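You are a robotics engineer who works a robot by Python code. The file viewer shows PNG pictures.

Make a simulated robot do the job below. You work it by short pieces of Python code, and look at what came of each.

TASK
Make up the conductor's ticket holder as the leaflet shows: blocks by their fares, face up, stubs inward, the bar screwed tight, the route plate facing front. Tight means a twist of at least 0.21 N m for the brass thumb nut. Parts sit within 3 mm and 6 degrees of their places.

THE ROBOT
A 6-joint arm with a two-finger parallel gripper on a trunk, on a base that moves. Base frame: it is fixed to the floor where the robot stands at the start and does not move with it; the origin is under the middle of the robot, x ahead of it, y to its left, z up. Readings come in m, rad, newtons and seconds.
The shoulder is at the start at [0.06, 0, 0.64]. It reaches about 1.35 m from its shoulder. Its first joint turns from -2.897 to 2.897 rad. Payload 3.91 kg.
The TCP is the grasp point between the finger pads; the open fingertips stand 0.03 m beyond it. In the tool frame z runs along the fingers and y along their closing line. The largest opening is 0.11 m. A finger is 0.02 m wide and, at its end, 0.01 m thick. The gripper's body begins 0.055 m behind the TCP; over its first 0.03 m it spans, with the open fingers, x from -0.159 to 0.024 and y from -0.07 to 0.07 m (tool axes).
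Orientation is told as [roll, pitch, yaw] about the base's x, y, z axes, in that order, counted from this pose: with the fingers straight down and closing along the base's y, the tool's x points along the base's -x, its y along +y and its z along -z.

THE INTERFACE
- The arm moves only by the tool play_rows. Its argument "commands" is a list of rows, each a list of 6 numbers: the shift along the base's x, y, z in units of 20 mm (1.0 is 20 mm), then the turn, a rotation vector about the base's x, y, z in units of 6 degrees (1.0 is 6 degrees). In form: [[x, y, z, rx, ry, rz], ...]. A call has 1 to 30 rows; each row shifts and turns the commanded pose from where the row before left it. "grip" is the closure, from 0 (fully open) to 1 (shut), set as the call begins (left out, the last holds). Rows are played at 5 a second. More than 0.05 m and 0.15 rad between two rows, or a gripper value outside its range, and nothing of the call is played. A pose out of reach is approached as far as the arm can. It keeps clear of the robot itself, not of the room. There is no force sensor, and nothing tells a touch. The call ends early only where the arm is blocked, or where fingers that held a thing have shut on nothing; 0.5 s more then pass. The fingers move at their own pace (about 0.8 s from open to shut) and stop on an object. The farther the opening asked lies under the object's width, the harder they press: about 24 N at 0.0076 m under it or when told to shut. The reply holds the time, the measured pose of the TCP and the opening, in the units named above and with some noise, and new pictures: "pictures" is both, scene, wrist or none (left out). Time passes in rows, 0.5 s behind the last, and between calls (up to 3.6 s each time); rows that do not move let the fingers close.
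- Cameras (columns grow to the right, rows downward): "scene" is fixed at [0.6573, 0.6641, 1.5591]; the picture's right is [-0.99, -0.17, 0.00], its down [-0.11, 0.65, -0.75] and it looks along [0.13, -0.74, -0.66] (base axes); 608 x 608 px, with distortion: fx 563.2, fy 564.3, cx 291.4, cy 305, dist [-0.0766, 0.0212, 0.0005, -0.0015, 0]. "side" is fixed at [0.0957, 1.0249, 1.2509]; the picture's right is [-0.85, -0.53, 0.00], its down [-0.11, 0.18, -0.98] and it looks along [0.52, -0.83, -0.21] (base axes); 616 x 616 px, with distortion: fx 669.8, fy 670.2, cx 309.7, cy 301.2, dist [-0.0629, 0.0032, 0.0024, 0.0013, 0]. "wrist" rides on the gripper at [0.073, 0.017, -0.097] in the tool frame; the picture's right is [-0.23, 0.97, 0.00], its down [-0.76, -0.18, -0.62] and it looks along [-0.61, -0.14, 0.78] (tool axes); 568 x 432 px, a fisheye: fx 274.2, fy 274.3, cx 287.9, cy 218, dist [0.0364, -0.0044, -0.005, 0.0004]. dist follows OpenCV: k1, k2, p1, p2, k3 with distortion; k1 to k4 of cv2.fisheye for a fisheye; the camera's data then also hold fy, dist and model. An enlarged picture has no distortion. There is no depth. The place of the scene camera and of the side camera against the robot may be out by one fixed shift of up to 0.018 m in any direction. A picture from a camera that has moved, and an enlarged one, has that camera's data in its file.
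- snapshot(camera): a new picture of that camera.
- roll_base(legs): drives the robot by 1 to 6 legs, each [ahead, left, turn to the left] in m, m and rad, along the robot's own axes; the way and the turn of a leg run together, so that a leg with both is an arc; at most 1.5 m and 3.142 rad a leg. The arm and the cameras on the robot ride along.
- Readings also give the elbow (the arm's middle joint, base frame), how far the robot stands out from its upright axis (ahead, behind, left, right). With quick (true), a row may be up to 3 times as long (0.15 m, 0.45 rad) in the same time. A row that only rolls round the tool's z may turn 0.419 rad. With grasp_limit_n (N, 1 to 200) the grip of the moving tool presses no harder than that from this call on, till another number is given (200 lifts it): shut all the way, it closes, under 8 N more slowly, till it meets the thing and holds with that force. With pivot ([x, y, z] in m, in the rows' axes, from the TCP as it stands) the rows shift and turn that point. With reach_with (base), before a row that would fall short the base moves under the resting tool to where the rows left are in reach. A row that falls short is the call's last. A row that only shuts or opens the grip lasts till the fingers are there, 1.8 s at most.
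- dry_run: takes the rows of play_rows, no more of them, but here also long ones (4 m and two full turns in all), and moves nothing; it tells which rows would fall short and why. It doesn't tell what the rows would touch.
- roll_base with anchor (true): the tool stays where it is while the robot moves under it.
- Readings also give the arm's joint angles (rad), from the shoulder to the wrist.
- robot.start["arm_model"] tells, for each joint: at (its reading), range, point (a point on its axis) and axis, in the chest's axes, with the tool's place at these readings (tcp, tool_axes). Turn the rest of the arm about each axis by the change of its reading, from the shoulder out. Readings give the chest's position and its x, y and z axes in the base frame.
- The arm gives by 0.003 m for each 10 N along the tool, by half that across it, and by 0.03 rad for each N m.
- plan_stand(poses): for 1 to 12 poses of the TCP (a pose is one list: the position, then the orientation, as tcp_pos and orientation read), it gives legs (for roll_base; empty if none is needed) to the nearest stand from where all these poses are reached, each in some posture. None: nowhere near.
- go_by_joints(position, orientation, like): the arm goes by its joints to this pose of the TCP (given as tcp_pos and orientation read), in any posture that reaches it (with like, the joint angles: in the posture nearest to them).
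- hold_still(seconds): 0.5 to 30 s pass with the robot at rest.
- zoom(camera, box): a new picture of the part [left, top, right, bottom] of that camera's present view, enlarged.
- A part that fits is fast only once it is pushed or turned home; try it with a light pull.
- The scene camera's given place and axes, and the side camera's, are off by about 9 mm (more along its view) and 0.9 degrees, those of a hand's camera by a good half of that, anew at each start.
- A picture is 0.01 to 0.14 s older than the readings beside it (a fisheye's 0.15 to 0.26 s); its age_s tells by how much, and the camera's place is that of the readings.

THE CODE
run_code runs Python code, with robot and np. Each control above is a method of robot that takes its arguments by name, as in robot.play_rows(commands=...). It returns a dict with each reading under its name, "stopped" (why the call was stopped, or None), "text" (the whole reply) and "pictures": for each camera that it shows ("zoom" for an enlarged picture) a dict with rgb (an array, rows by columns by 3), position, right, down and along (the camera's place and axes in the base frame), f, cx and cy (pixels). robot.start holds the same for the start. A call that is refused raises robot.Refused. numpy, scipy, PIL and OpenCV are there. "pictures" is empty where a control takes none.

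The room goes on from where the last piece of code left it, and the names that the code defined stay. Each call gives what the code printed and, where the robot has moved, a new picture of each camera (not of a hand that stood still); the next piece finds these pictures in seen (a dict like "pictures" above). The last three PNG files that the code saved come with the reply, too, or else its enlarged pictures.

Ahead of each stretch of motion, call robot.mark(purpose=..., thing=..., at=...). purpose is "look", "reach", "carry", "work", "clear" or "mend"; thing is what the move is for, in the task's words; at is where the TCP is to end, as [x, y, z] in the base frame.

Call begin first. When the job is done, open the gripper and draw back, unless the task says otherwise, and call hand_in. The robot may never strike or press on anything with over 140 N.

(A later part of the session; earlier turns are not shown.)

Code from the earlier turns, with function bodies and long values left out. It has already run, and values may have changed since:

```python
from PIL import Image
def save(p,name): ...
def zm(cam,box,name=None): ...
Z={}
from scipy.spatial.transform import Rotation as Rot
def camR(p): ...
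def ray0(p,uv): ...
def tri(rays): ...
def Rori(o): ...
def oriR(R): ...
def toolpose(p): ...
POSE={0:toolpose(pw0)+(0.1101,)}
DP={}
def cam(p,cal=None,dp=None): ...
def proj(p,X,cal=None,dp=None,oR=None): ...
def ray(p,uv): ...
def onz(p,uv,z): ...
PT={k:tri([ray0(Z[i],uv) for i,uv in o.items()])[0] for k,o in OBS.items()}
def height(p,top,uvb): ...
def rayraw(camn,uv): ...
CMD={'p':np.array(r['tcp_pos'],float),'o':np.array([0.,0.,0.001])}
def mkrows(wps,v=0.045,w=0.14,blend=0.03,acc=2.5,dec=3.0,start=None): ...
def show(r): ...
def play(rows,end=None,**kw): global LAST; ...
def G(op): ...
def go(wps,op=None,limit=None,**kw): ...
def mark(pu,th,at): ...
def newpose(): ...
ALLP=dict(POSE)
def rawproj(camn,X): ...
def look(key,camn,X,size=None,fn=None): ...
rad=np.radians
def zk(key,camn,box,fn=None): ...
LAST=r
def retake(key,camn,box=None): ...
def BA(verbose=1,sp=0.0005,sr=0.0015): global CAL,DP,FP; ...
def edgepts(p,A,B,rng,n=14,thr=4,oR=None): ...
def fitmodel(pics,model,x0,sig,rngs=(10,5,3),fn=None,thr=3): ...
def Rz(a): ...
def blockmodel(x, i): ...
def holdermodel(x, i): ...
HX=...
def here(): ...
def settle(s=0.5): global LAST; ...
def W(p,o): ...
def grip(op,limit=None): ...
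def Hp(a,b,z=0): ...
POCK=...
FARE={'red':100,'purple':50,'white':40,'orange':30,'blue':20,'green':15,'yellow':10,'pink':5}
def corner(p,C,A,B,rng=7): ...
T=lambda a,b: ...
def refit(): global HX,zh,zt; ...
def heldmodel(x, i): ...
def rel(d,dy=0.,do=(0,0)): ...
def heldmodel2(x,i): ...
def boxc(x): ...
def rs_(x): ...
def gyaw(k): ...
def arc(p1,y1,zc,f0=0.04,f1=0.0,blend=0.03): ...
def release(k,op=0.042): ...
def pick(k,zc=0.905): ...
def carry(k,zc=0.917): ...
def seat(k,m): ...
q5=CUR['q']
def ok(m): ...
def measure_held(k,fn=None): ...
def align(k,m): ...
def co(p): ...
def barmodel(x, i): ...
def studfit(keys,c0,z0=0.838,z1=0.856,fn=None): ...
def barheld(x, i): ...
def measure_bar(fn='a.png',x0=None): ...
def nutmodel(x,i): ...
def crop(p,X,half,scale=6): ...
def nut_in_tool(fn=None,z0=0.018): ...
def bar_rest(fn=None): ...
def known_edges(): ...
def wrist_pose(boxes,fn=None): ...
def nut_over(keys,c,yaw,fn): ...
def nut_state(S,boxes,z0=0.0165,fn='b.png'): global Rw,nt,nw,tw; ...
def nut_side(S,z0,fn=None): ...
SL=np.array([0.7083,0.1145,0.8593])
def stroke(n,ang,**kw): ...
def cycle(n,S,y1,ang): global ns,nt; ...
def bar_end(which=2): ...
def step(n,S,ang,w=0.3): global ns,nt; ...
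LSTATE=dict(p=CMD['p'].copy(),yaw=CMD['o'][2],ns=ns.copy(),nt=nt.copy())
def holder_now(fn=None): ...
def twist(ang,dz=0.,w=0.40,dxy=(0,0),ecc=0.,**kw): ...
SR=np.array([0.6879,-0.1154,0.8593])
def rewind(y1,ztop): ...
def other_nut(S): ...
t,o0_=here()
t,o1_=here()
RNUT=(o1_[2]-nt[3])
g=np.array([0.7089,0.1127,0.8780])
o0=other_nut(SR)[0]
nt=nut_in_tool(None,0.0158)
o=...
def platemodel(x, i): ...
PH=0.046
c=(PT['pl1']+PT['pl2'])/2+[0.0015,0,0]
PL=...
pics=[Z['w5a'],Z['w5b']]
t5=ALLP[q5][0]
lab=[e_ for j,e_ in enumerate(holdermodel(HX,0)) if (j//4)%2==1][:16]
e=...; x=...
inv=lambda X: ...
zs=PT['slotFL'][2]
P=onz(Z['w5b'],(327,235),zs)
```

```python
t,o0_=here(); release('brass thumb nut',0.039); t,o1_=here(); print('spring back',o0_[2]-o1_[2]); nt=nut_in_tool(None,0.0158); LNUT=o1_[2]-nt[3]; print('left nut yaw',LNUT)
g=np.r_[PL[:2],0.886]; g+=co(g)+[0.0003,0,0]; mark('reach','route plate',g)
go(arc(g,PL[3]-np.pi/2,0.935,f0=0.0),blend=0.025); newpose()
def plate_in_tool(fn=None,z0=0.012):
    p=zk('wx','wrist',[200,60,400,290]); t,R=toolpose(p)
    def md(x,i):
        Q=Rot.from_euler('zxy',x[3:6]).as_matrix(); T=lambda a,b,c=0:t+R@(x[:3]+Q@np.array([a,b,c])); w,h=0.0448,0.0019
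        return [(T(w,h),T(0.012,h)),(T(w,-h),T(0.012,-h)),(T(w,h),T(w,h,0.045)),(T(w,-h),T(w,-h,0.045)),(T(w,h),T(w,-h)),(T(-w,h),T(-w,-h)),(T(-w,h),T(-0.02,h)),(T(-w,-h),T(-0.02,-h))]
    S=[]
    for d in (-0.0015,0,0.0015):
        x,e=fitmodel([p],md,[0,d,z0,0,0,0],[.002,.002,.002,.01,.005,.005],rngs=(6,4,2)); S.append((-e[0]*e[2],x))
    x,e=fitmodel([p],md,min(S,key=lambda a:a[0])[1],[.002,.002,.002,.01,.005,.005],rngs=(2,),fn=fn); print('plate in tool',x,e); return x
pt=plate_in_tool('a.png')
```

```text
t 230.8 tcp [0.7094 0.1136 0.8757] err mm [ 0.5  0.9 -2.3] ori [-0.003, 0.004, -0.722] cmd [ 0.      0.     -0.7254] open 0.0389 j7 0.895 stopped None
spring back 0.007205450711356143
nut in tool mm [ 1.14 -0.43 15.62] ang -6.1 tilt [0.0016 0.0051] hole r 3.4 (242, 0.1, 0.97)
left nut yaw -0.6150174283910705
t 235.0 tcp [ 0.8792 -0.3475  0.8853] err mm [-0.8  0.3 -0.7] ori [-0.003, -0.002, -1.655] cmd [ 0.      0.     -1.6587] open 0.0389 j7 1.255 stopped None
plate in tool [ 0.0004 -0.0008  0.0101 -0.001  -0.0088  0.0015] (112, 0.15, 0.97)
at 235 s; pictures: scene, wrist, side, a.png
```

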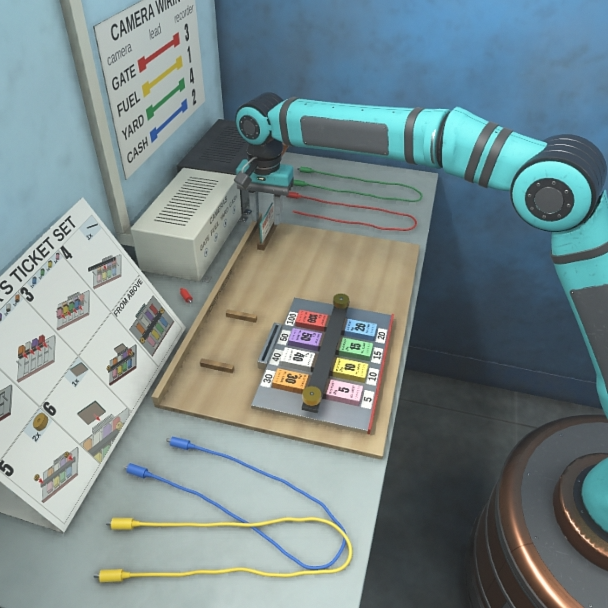

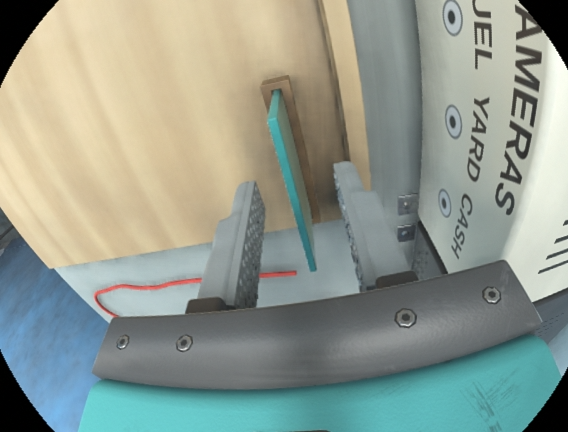

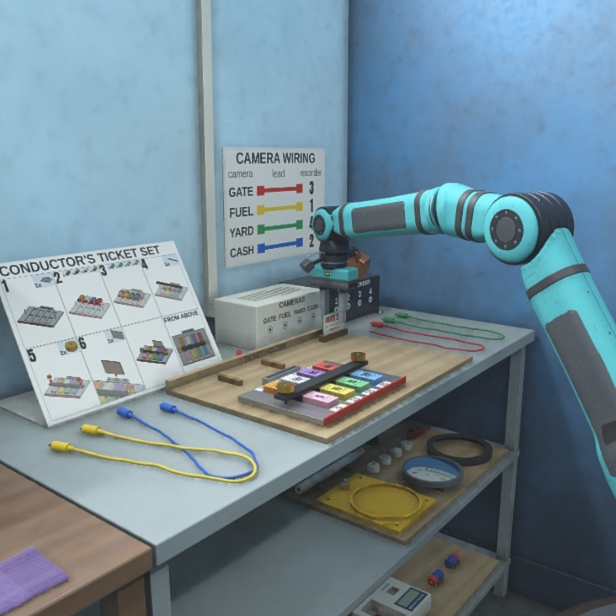

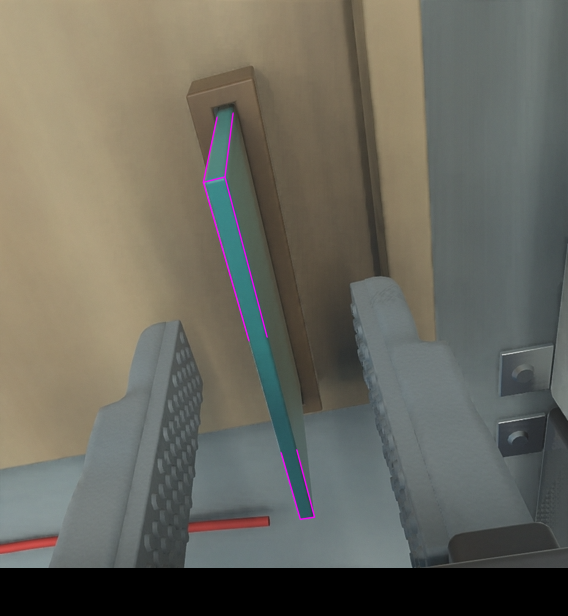

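```python
dh=holder_now(); HN=HX.copy(); HN[:2]+=dh[:2]; HN[3]+=dh[2]
SLOT=HN[:3]+Rz(HN[3])@[0.1031,0,0.0076]; print(SLOT)
r=grip(0.0); assert 0.0005<r['opening']<0.006
h=np.r_[SLOT[:2],0.911]; h+=co(h); mark('carry','route plate',h-[0,0,0.024])
go(arc(h,HN[3]-np.pi/2,0.938,f0=0.0),blend=0.022,acc=3.5); settle()
pt=plate_in_tool('c.png',0.010)
c=np.array(LAST['tcp_pos'])-[0,0,0.011]; look('sP','scene',c-[0,0,0.04],fn='a.png'); look('dP','side',c-[0,0,0.04],fn='b.png');
```

```text
holder moved mm [-0.11 -0.52] deg 0.1 (448, 0.07, 1.0)
[ 0.8008 -0.01    0.8311]
t 235.8 tcp [ 0.8789 -0.3456  0.8858] err mm [-1.1  2.2 -0.2] ori [-0.003, -0.002, -1.655] cmd [ 0.      0.     -1.6587] open 0.003 j7 1.257 stopped None
t 239.3 tcp [ 0.802  -0.009   0.9111] err mm [0.4 2.1 0.1] ori [-0.003, -0.002, -1.655] cmd [ 0.      0.     -1.6564] open 0.003 j7 1.644 stopped None
at [ 0.8014 -0.0112  0.91  ] [-0.0039 -0.0024 -1.6533] open 0.003 off mm [0.2 0.1 1. ] [ 0.0039  0.0024 -0.0031] read-cam [0.9 2.2 0.5]
plate in tool [-0.001   0.0001  0.0098  0.0018 -0.0003 -0.0028] (70, 0.19, 0.94)
at 240 s; pictures: scene, wrist, side, c.png, a.png, b.png
```

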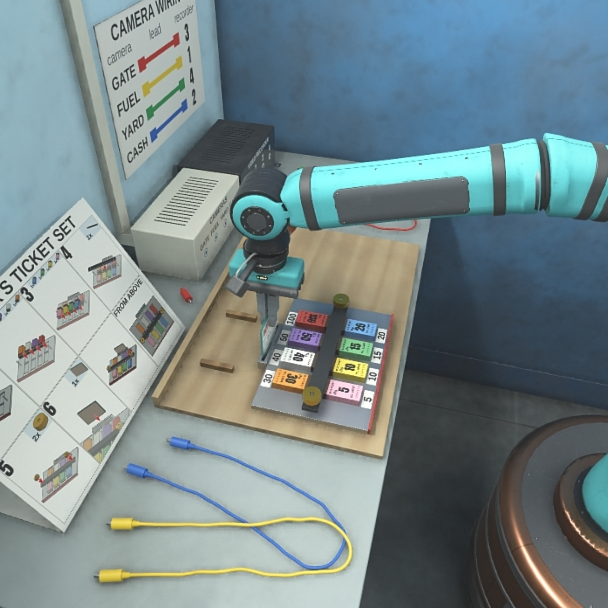

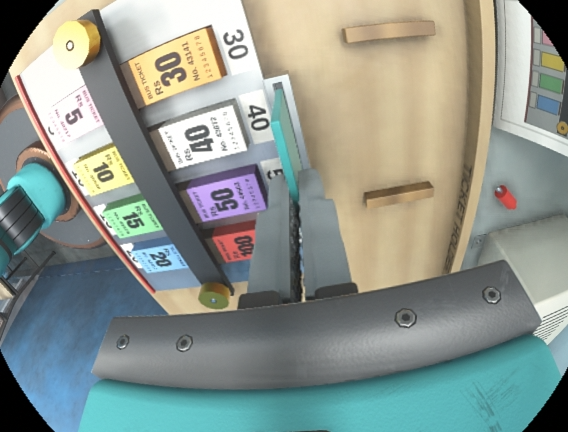

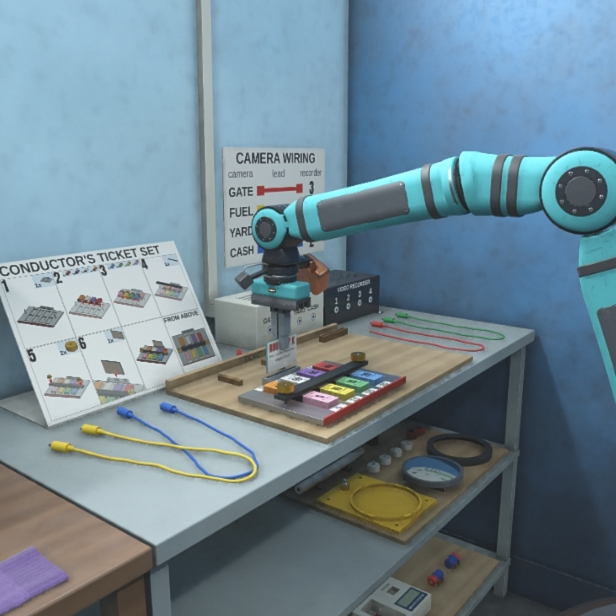

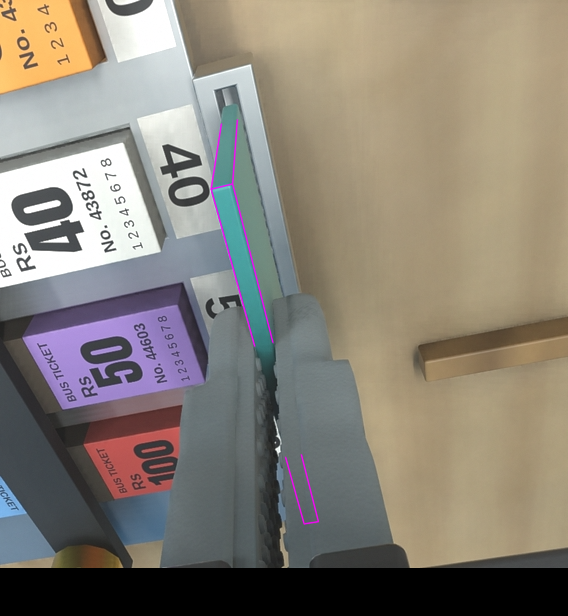

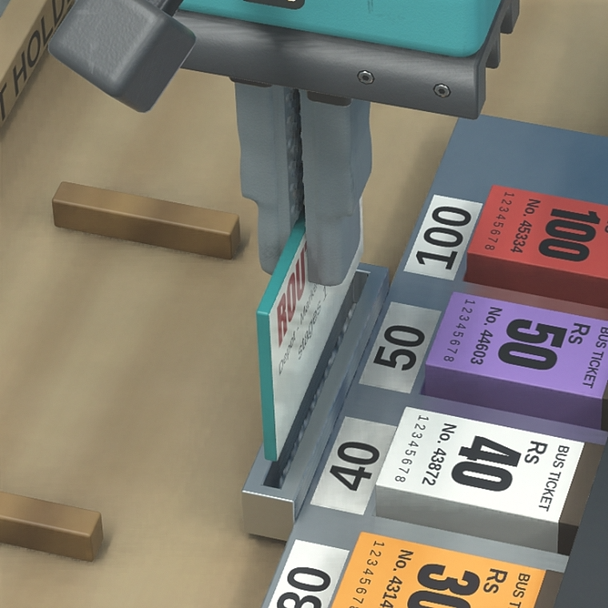

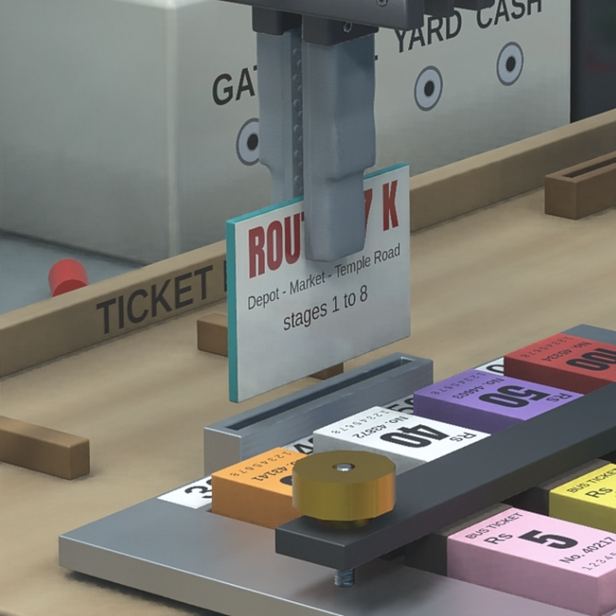

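```python
def plateheld(x,i):  # bottom centre x,y,z, yaw, lean, tilt, H
    R=Rz(x[3])@Rot.from_euler('yx',x[4:6]).as_matrix(); T=lambda a,b,c=0:x[:3]+R@np.array([a,b,c]); w,t,H=0.0449,0.0019,x[6]; lo=max(0,0.833-x[2]) if PIN else 0
    E=[(T(-t,w,lo),T(-t,w,H)),(T(t,w,lo),T(t,w,H)),(T(-t,w,H),T(-t,0.018,H)),(T(t,w,H),T(t,0.018,H)),(T(-t,w,H),T(t,w,H))]
    if not PIN: E+=[(T(-t,w),T(-t,-w if i else -0.02))]
    if i==1: E+=[(T(-t,-w,lo),T(-t,-w,H)),(T(-t,-w,H),T(-t,-0.025,H))]
    return E
PIN=False
def measure_plate(fn='a.png',c=None):
    c=np.array(LAST['tcp_pos'])-[0,0.001,0.071] if c is None else c
    look('sP','scene',c+[0,0,0.03]); look('dP','side',c+[0,0,0.03]); S=[]; sg=[.002,.002,.002,.01,.01,.01,.002 if not PIN else 1e-5]
    for d0 in [(0,0,0),(0.001,0,-0.001),(-0.001,0,-0.001),(-0.001,-0.001,0.001),(0,-0.001,0.001)]:
        x,e=fitmodel([Z['sP'],Z['dP']],plateheld,np.r_[c+d0,HN[3],0,0,0.06],sg,rngs=(5,3,2)); S.append((-e[0]*e[2],x))
    x,e=fitmodel([Z['sP'],Z['dP']],plateheld,min(S,key=lambda a:a[0])[1],sg,rngs=(2,),fn=fn)
    d=SLOT-x[:3]; print('plate',x,e,'need mm',np.round(d*1000,2),'yaw',HN[3]-x[3]); return x,d,HN[3]-x[3]
mp=measure_plate()
def slotmodel(x,i):
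    T=lambda a,b:x[:3]+Rz(x[3])@np.array([a,b,0])
    return [(T(-.0078,.0497),T(.0078,.0497)),(T(-.0078,.0497),T(-.0078,-.0497)),(T(-.0031,.0465),T(-.0031,-.0465)),(T(.0078,.0497),T(.0078,.035))]
print(fitmodel([Z['sP'],Z['dP']],slotmodel,np.r_[SLOT,HN[3]],[.002,.002,.0005,.01],rngs=(3,2)),SLOT)
```

```text
plate [ 0.8017 -0.0116  0.8395 -0.0831  0.0072 -0.0016  0.0592] (196, 0.15, 0.98) need mm [-0.87  1.59 -8.46] yaw -0.002538130171783018
(array([ 0.8011, -0.0094,  0.8311, -0.0794]), (108, 0.42, 0.82)) [ 0.8008 -0.01    0.8311]
at 240 s; pictures: a.png
```

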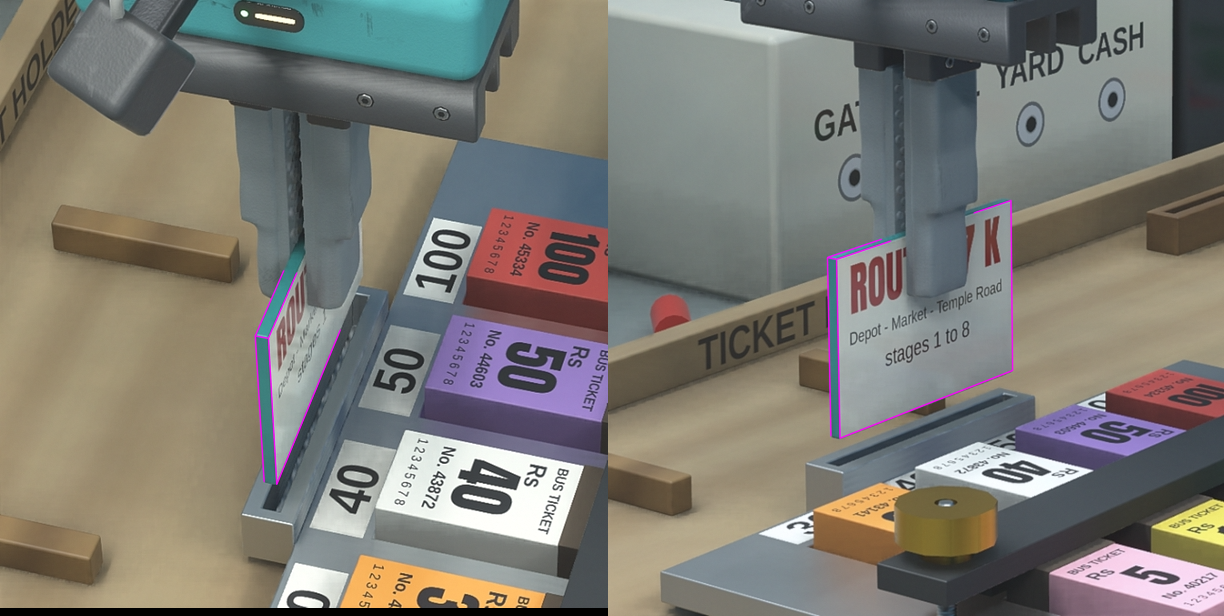

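```python
SLOT=SLOT+[0.0001,0.0002,0]
go([rel([-0.0008,0.0018,-0.0062],-0.001)],v=0.008); settle(); mp=measure_plate('b.png')
d=mp[1]
if abs(d[0])<0.001 and abs(d[1])<0.0013:
    go([rel([d[0]*0.8,d[1]*0.8,-0.0015]),rel([d[0]*0.8,d[1]*0.8,0.8150-mp[0][2]])],v=0.005,blend=0.001); settle(); PIN=True; mp=measure_plate()
```

```text
t 240.9 tcp [ 0.8014 -0.0089  0.905 ] err mm [0.6 0.4 0.2] ori [-0.003, -0.003, -1.655] cmd [ 0.      0.     -1.6574] open 0.003 j7 1.646 stopped None
at [ 0.8019 -0.0075  0.904 ] [-0.0039 -0.0016 -1.6553] open 0.003 off mm [-1.  -1.9  0.8] [ 0.0039  0.0016 -0.0021] read-cam [-0.5 -1.3  0.8]
plate [ 0.8005 -0.0102  0.8329 -0.0833  0.0069 -0.0016  0.0594] (196, 0.15, 1.0) need mm [ 0.48  0.39 -1.86] yaw -0.002331243251914944
t 242.8 tcp [ 0.8014 -0.0082  0.8887] err mm [0.2 0.8 1.8] ori [-0.002, -0.002, -1.656] cmd [ 0.      0.     -1.6574] open 0.003 j7 1.646 stopped None
at [ 0.7997 -0.009   0.8871] [-0.0016 -0.0003 -1.6565] open 0.003 off mm [ 1.5  0.  -0.3] [ 0.0016  0.0003 -0.0009] read-cam [1.7 0.8 1.6]
plate [ 0.8003 -0.0099  0.8169 -0.0845  0.0052 -0.0006  0.06  ] (166, 0.14, 0.99) need mm [ 0.66  0.17 14.13] yaw -0.0010872859057323853
at 243 s; pictures: scene, wrist, side, b.png, a.png
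```

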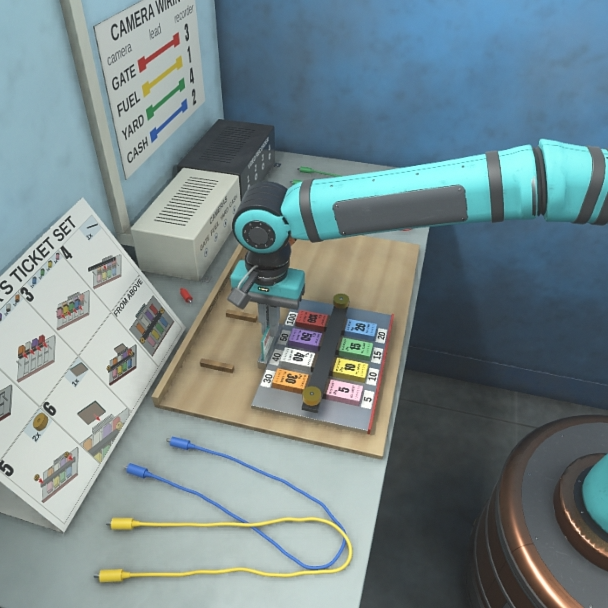

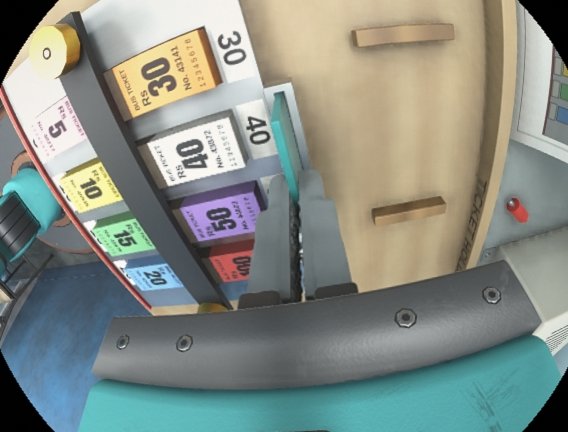

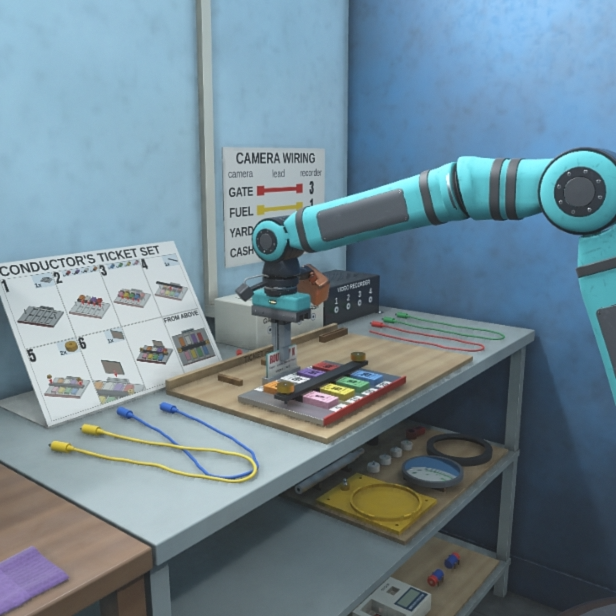

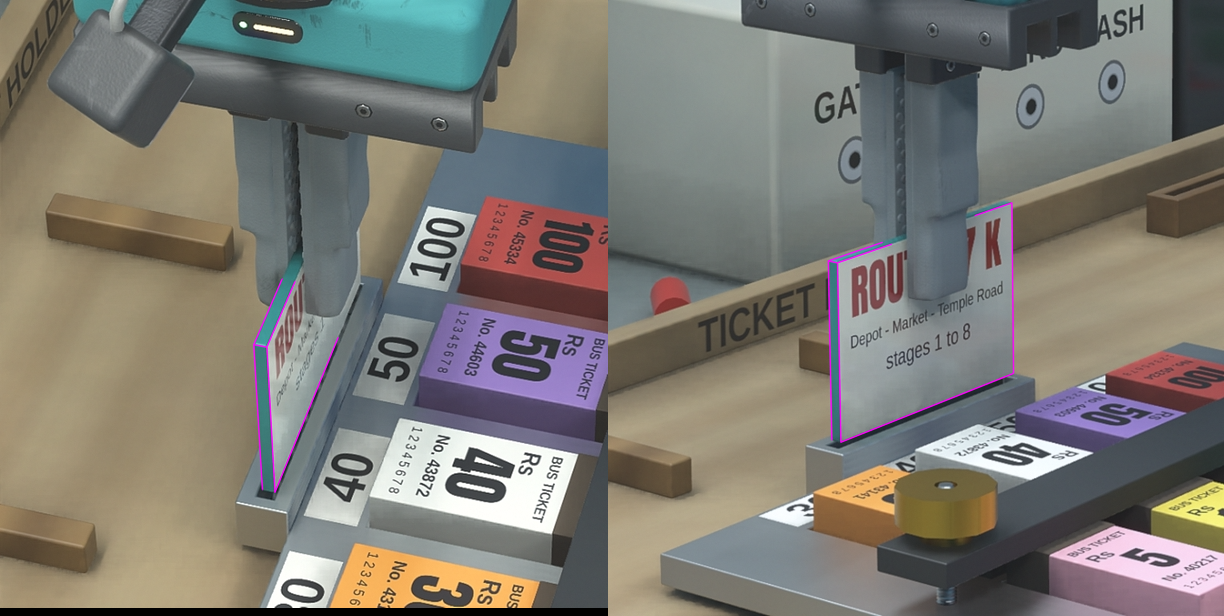

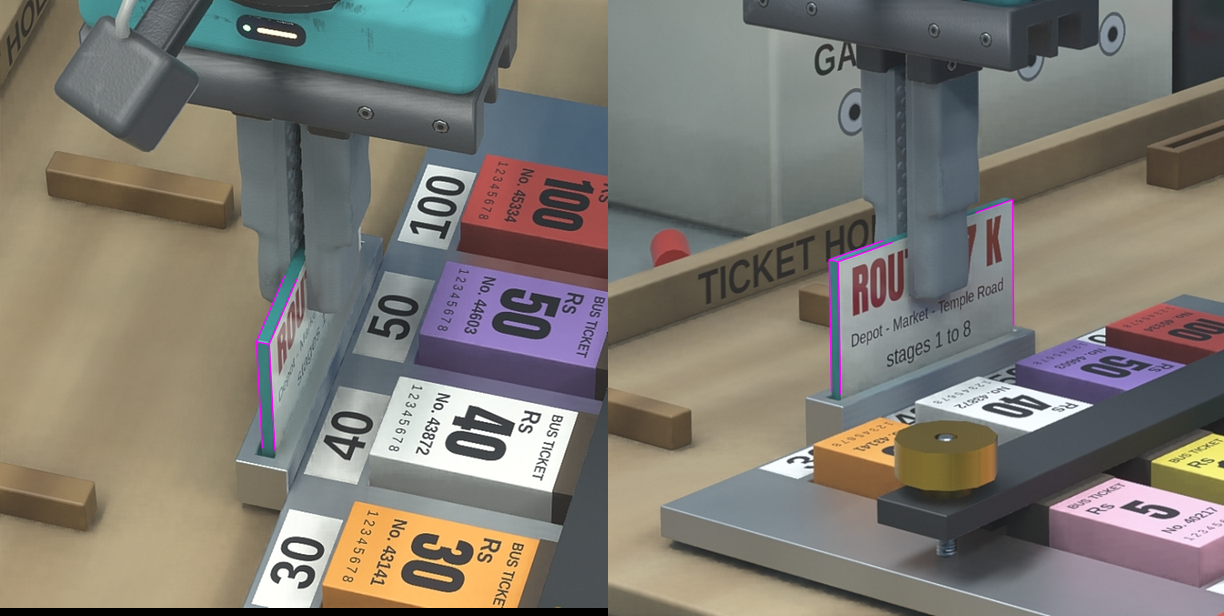

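```python
def onplane(p,uv,ax,val):
    o,d=ray(p,uv); o2=inv(o); d2=Rz(-HX[3])@d; return (o2+d2*(val-o2[ax])/d2[ax])+[0,0,HX[2]]
print([onplane(Z['w5a'],uv,0,0.1) for uv in [(125,258),(300,214),(560,137)]],[onplane(Z['w5b'],uv,1,-0.0467) for uv in [(260,233),(265,214)]])
mark('work','route plate',CMD['p']-[0,0,0.002]); z0=mp[0][2]
go([rel([0.0002,0,-0.0022])],v=0.004); mp=measure_plate(c=mp[0][:3]); print('moved',mp[0][2]-z0); pt=plate_in_tool(None,0.010)
```

```text
[array([0.1   , 0.0433, 0.812 ]), array([0.1   , 0.0214, 0.8151]), array([ 0.1   , -0.0112,  0.812 ])] [array([ 0.1006, -0.0467,  0.816 ]), array([ 0.1035, -0.0467,  0.8159])]
t 243.7 tcp [ 0.8016 -0.0082  0.8887] err mm [0.2 0.8 4. ] ori [-0.004, -0.002, -1.656] cmd [ 0.      0.     -1.6574] open 0.003 j7 1.646 stopped None
plate [ 0.8001 -0.0097  0.817  -0.0847  0.0069 -0.0005  0.06  ] (166, 0.16, 0.98) need mm [ 0.82 -0.04 14.05] yaw -0.0009179613582425694
moved 8.083816771775609e-05
plate in tool [-0.0011  0.0001  0.0102  0.0015  0.0012 -0.0009] (68, 0.16, 0.96)
at 244 s; pictures: scene, wrist, side, a.png
```

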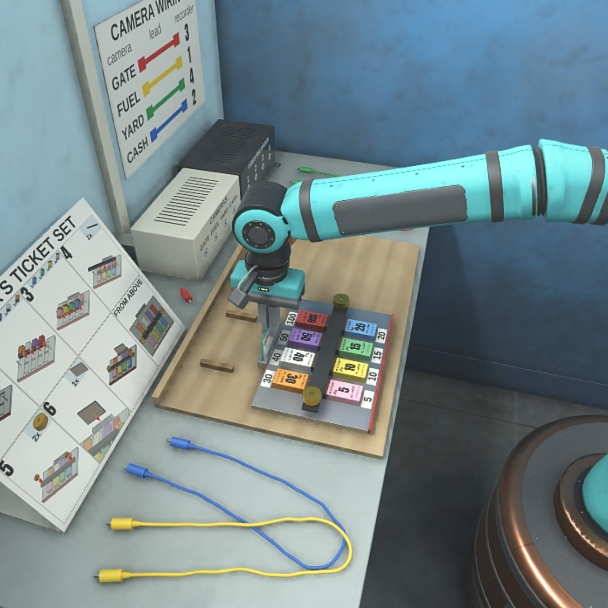

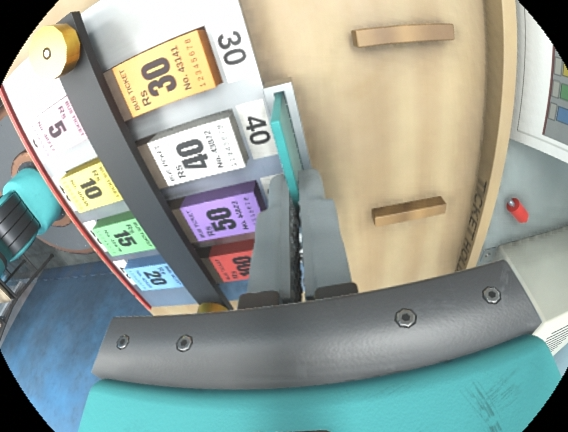

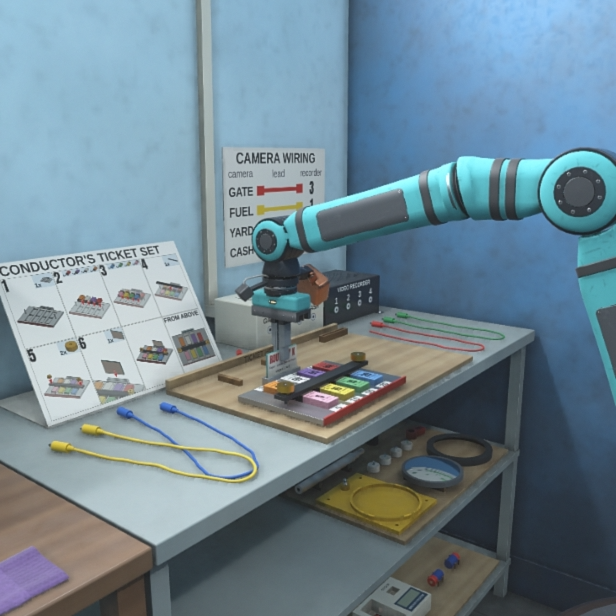

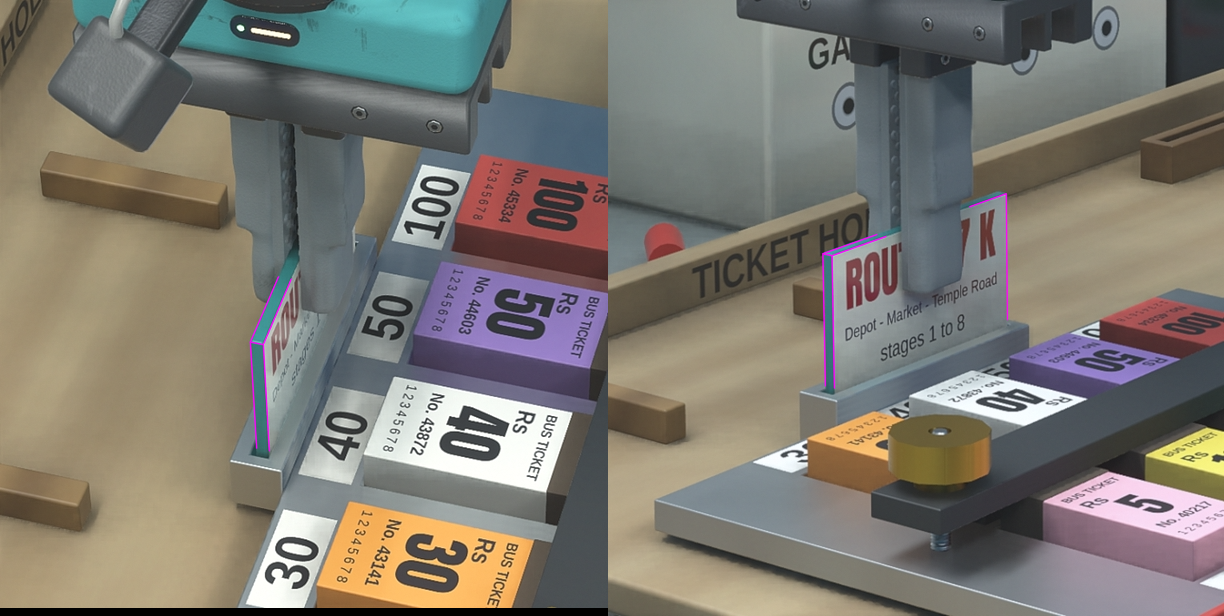

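```python
fin=np.array([0.66,-0.10,1.03])
mark('clear','route plate',fin)
go([rel([0,0,0.0035])],v=0.008); grip(0.05); mp=measure_plate('b.png',c=mp[0][:3])
if abs(mp[0][4])<0.05:
    go([rel([0,0,0.075]),(fin,CMD['o'][2])],op=0.11,blend=0.025); settle(); mp=measure_plate(c=mp[0][:3])
```

```text
t 244.3 tcp [ 0.8005 -0.008   0.8882] err mm [-0.9  1.   0. ] ori [-0.005, -0.001, -1.655] cmd [ 0.      0.     -1.6574] open 0.003 j7 1.646 stopped None
t 245.2 tcp [ 0.8009 -0.0079  0.8872] err mm [-0.5  1.1 -1. ] ori [-0.001, -0.001, -1.654] cmd [ 0.      0.     -1.6574] open 0.05 j7 1.644 stopped None
plate [ 0.8011 -0.0096  0.8174 -0.0828 -0.0408 -0.008   0.06  ] (144, 0.17, 0.99) need mm [-0.11 -0.2  13.7 ] yaw -0.0027743845416393076
t 247.2 tcp [ 0.6597 -0.0986  1.0291] err mm [-0.3  1.4 -0.9] ori [-0.003, 0.0, -1.654] cmd [ 0.      0.     -1.6574] open 0.1096 j7 1.491 stopped None
at [ 0.6603 -0.0996  1.0286] [-0.0017  0.0007 -1.654 ] open 0.1096 off mm [-0.3 -0.4  1.4] [ 0.0017 -0.0007 -0.0034] read-cam [-1.   1.   0.6]
plate [ 0.801  -0.0093  0.817  -0.0831 -0.0376 -0.0007  0.06  ] (168, 0.14, 0.99) need mm [-0.07 -0.47 14.08] yaw -0.0024698514949676453
at 248 s; pictures: scene, wrist, side, b.png, a.png
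```

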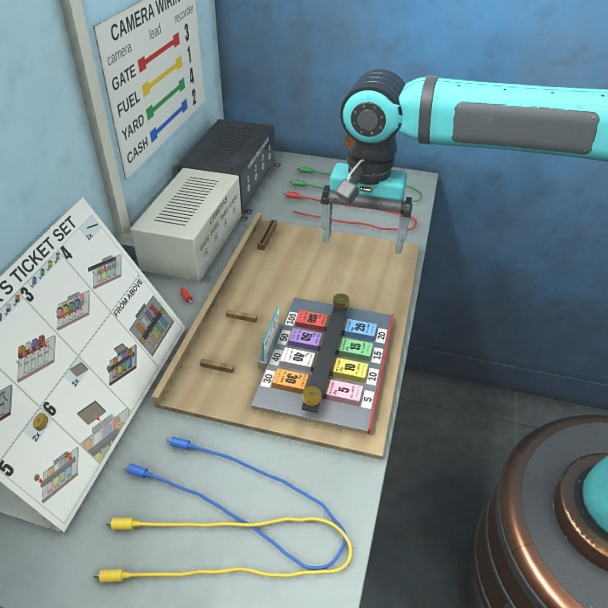

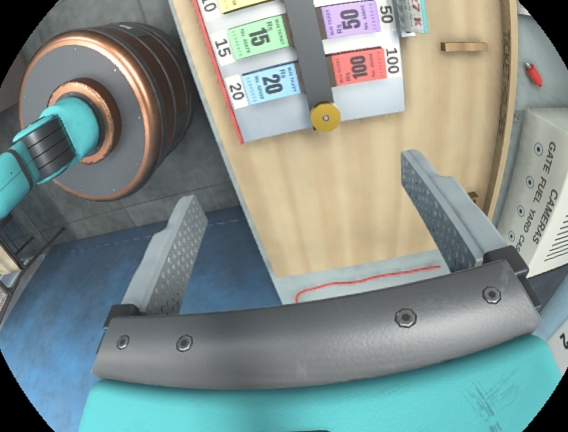

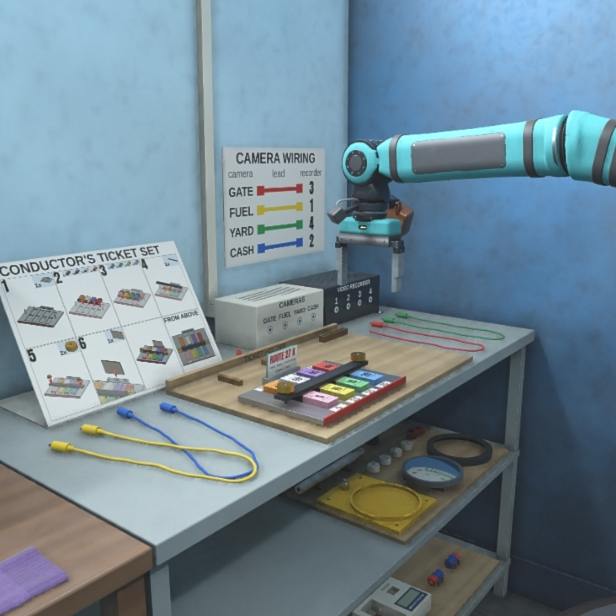

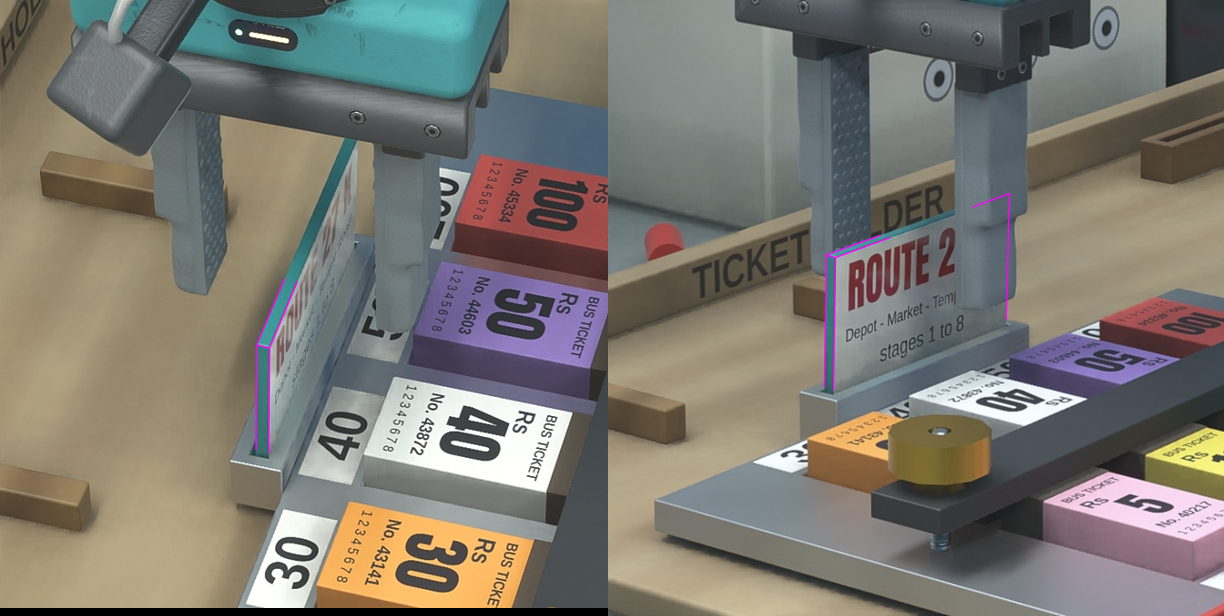

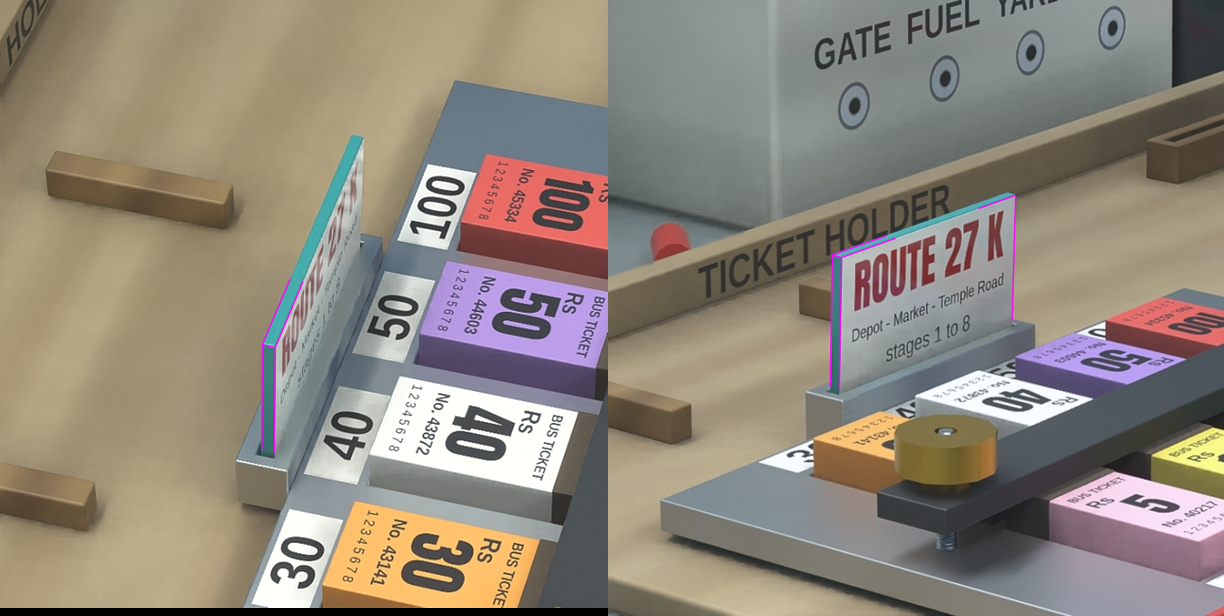

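```python
settle(3.0); mp=measure_plate(None,c=mp[0][:3]); dh=holder_now(); HN=HX.copy(); HN[:2]+=dh[:2]; HN[3]+=dh[2]
Hn=lambda a,b,z=0:HN[:3]+Rz(HN[3])@np.array([a,b,z])
for k in POCK:
    sd=HN[3]+(np.pi if POCK[k][0]>0 else 0); c=Hn(*POCK[k],0.0118); look('sx','scene',c); look('dx','side',c)
    x,e=fitmodel([Z['sx'],Z['dx']],lambda x,i:blockmodel(x,i)[:4],np.r_[c,sd,.0702,.0321,.0162],[.002,.002,.001,.02,1e-5,1e-5,1e-5],rngs=(5,3,2))
    print(k,FARE[k],'off mm',np.round((x[:3]-c)*1000,2),'deg',round(np.degrees(x[3]-sd),2),e)
x=bar_rest(); print('bar off',(x[:2]-HN[:2])*1000,np.degrees(x[3]-HN[3]-np.pi/2))
for s,y in ((1,LNUT),(-1,RNUT)):
    c=Hn(0,s*0.115,0.036); look('sx','scene',c); look('dx','side',c)
    x,e=fitmodel([Z['sx'],Z['dx']],nutmodel,np.r_[c,y,0.015],[.001,.001,.001,.2,.0003],rngs=(4,3,2)); print('nut',x,'turned since deg',np.degrees(x[3]-y).round(1),e)
zk('f1','scene',[240,275,410,445],'a.png'); zk('f2','side',[230,300,415,440],'b.png')
a=np.asarray(robot.start['pictures']['scene']['rgb'],float); b=np.asarray(robot.snapshot(camera='scene')['pictures']['scene']['rgb'],float)
Image.fromarray(np.clip(np.abs(a-b)*3,0,255).astype(np.uint8)).save('c.png')
```

```text
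at [ 0.6604 -0.0995  1.0286] [-0.0017  0.0007 -1.6539] open 0.1096 off mm [-0.4 -0.5  1.4] [ 0.0017 -0.0007 -0.0035] read-cam [-1.   0.9  0.6]
plate [ 0.801  -0.0093  0.817  -0.0831 -0.0375 -0.0007  0.06  ] (168, 0.14, 0.99) need mm [-0.07 -0.47 14.07] yaw -0.002523020361253528
holder moved mm [-0.11 -0.52] deg 0.1 (448, 0.08, 1.0)
red 100 off mm [-0.17  0.15 -0.48] deg 0.06 (95, 0.12, 0.89)
purple 50 off mm [-0.47 -0.37 -0.55] deg -0.07 (96, 0.21, 0.98)
white 40 off mm [ 0.44 -0.1  -0.5 ] deg -0.26 (96, 0.14, 1.0)
orange 30 off mm [-0.42  0.23 -0.37] deg -0.34 (86, 0.14, 0.98)
blue 20 off mm [ 0.08  0.22 -0.32] deg 0.02 (112, 0.1, 1.0)
green 15 off mm [-0.53  0.29 -0.31] deg 0.06 (112, 0.12, 1.0)
yellow 10 off mm [-0.23  0.2  -0.26] deg -0.34 (112, 0.17, 1.0)
pink 5 off mm [ 0.09  0.54 -0.18] deg -0.19 (112, 0.15, 1.0)
bar [ 0.6974 -0.0007  0.8428  1.486  -0.0005  0.0071] (180, 0.32, 0.89)
bar off [-0.7396  0.4738] 0.04785985545770343
nut [ 0.7081  0.114   0.8595 -0.613   0.0151] turned since deg 0.1 (325, 0.11, 0.94)
nut [ 0.6882 -0.1158  0.8592 -0.6866  0.0151] turned since deg 0.3 (331, 0.09, 0.99)
at 251 s; pictures: scene, wrist, side, a.png, b.png, c.png
```

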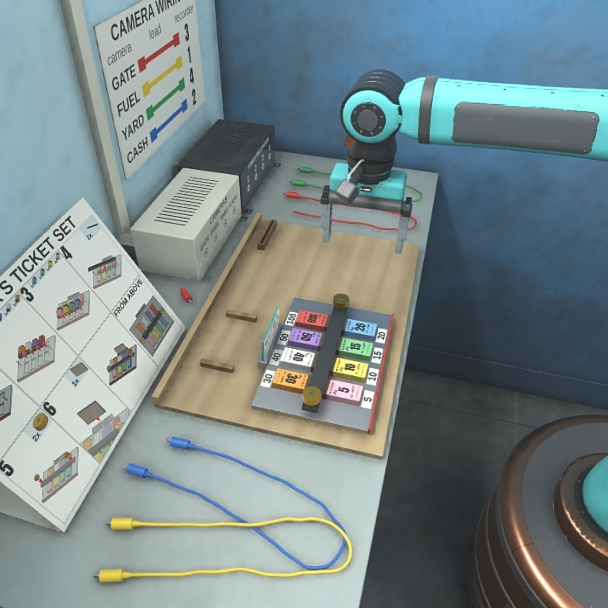

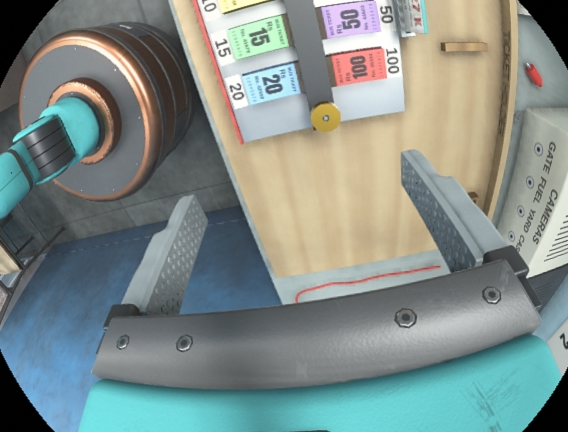

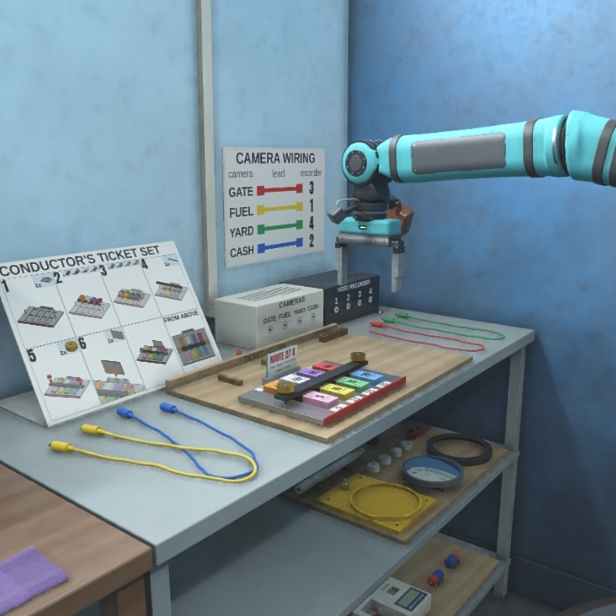

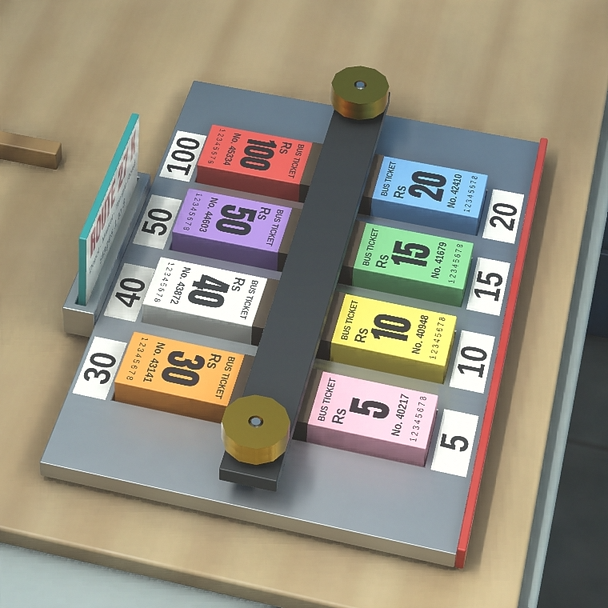

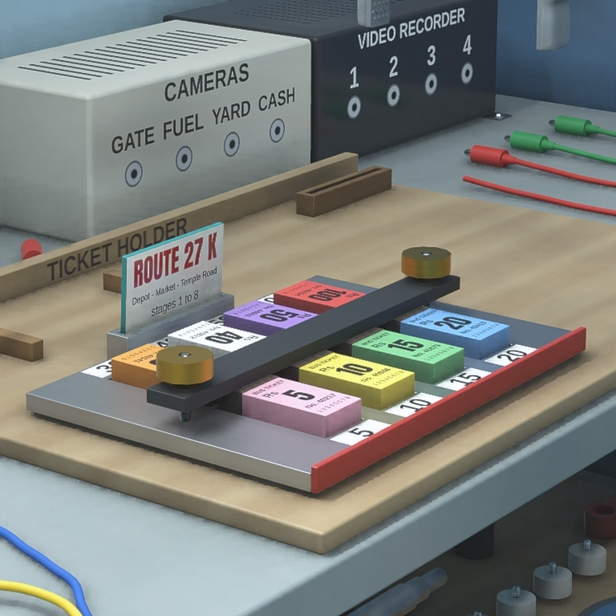

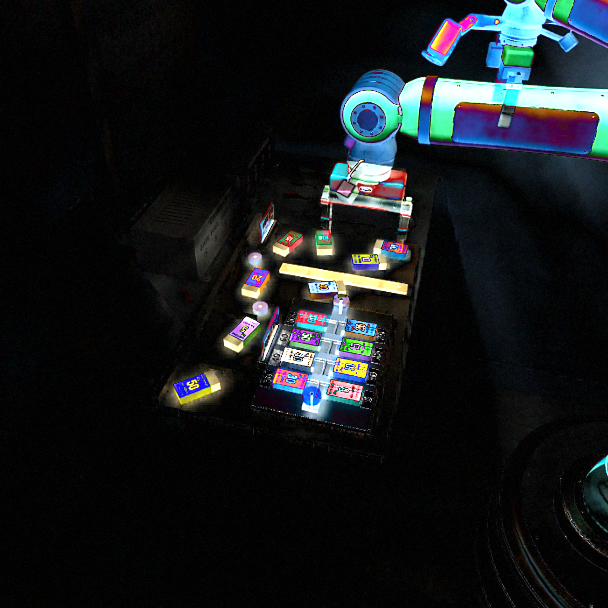

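Request:
hand_in()

```text
Handed in.
```

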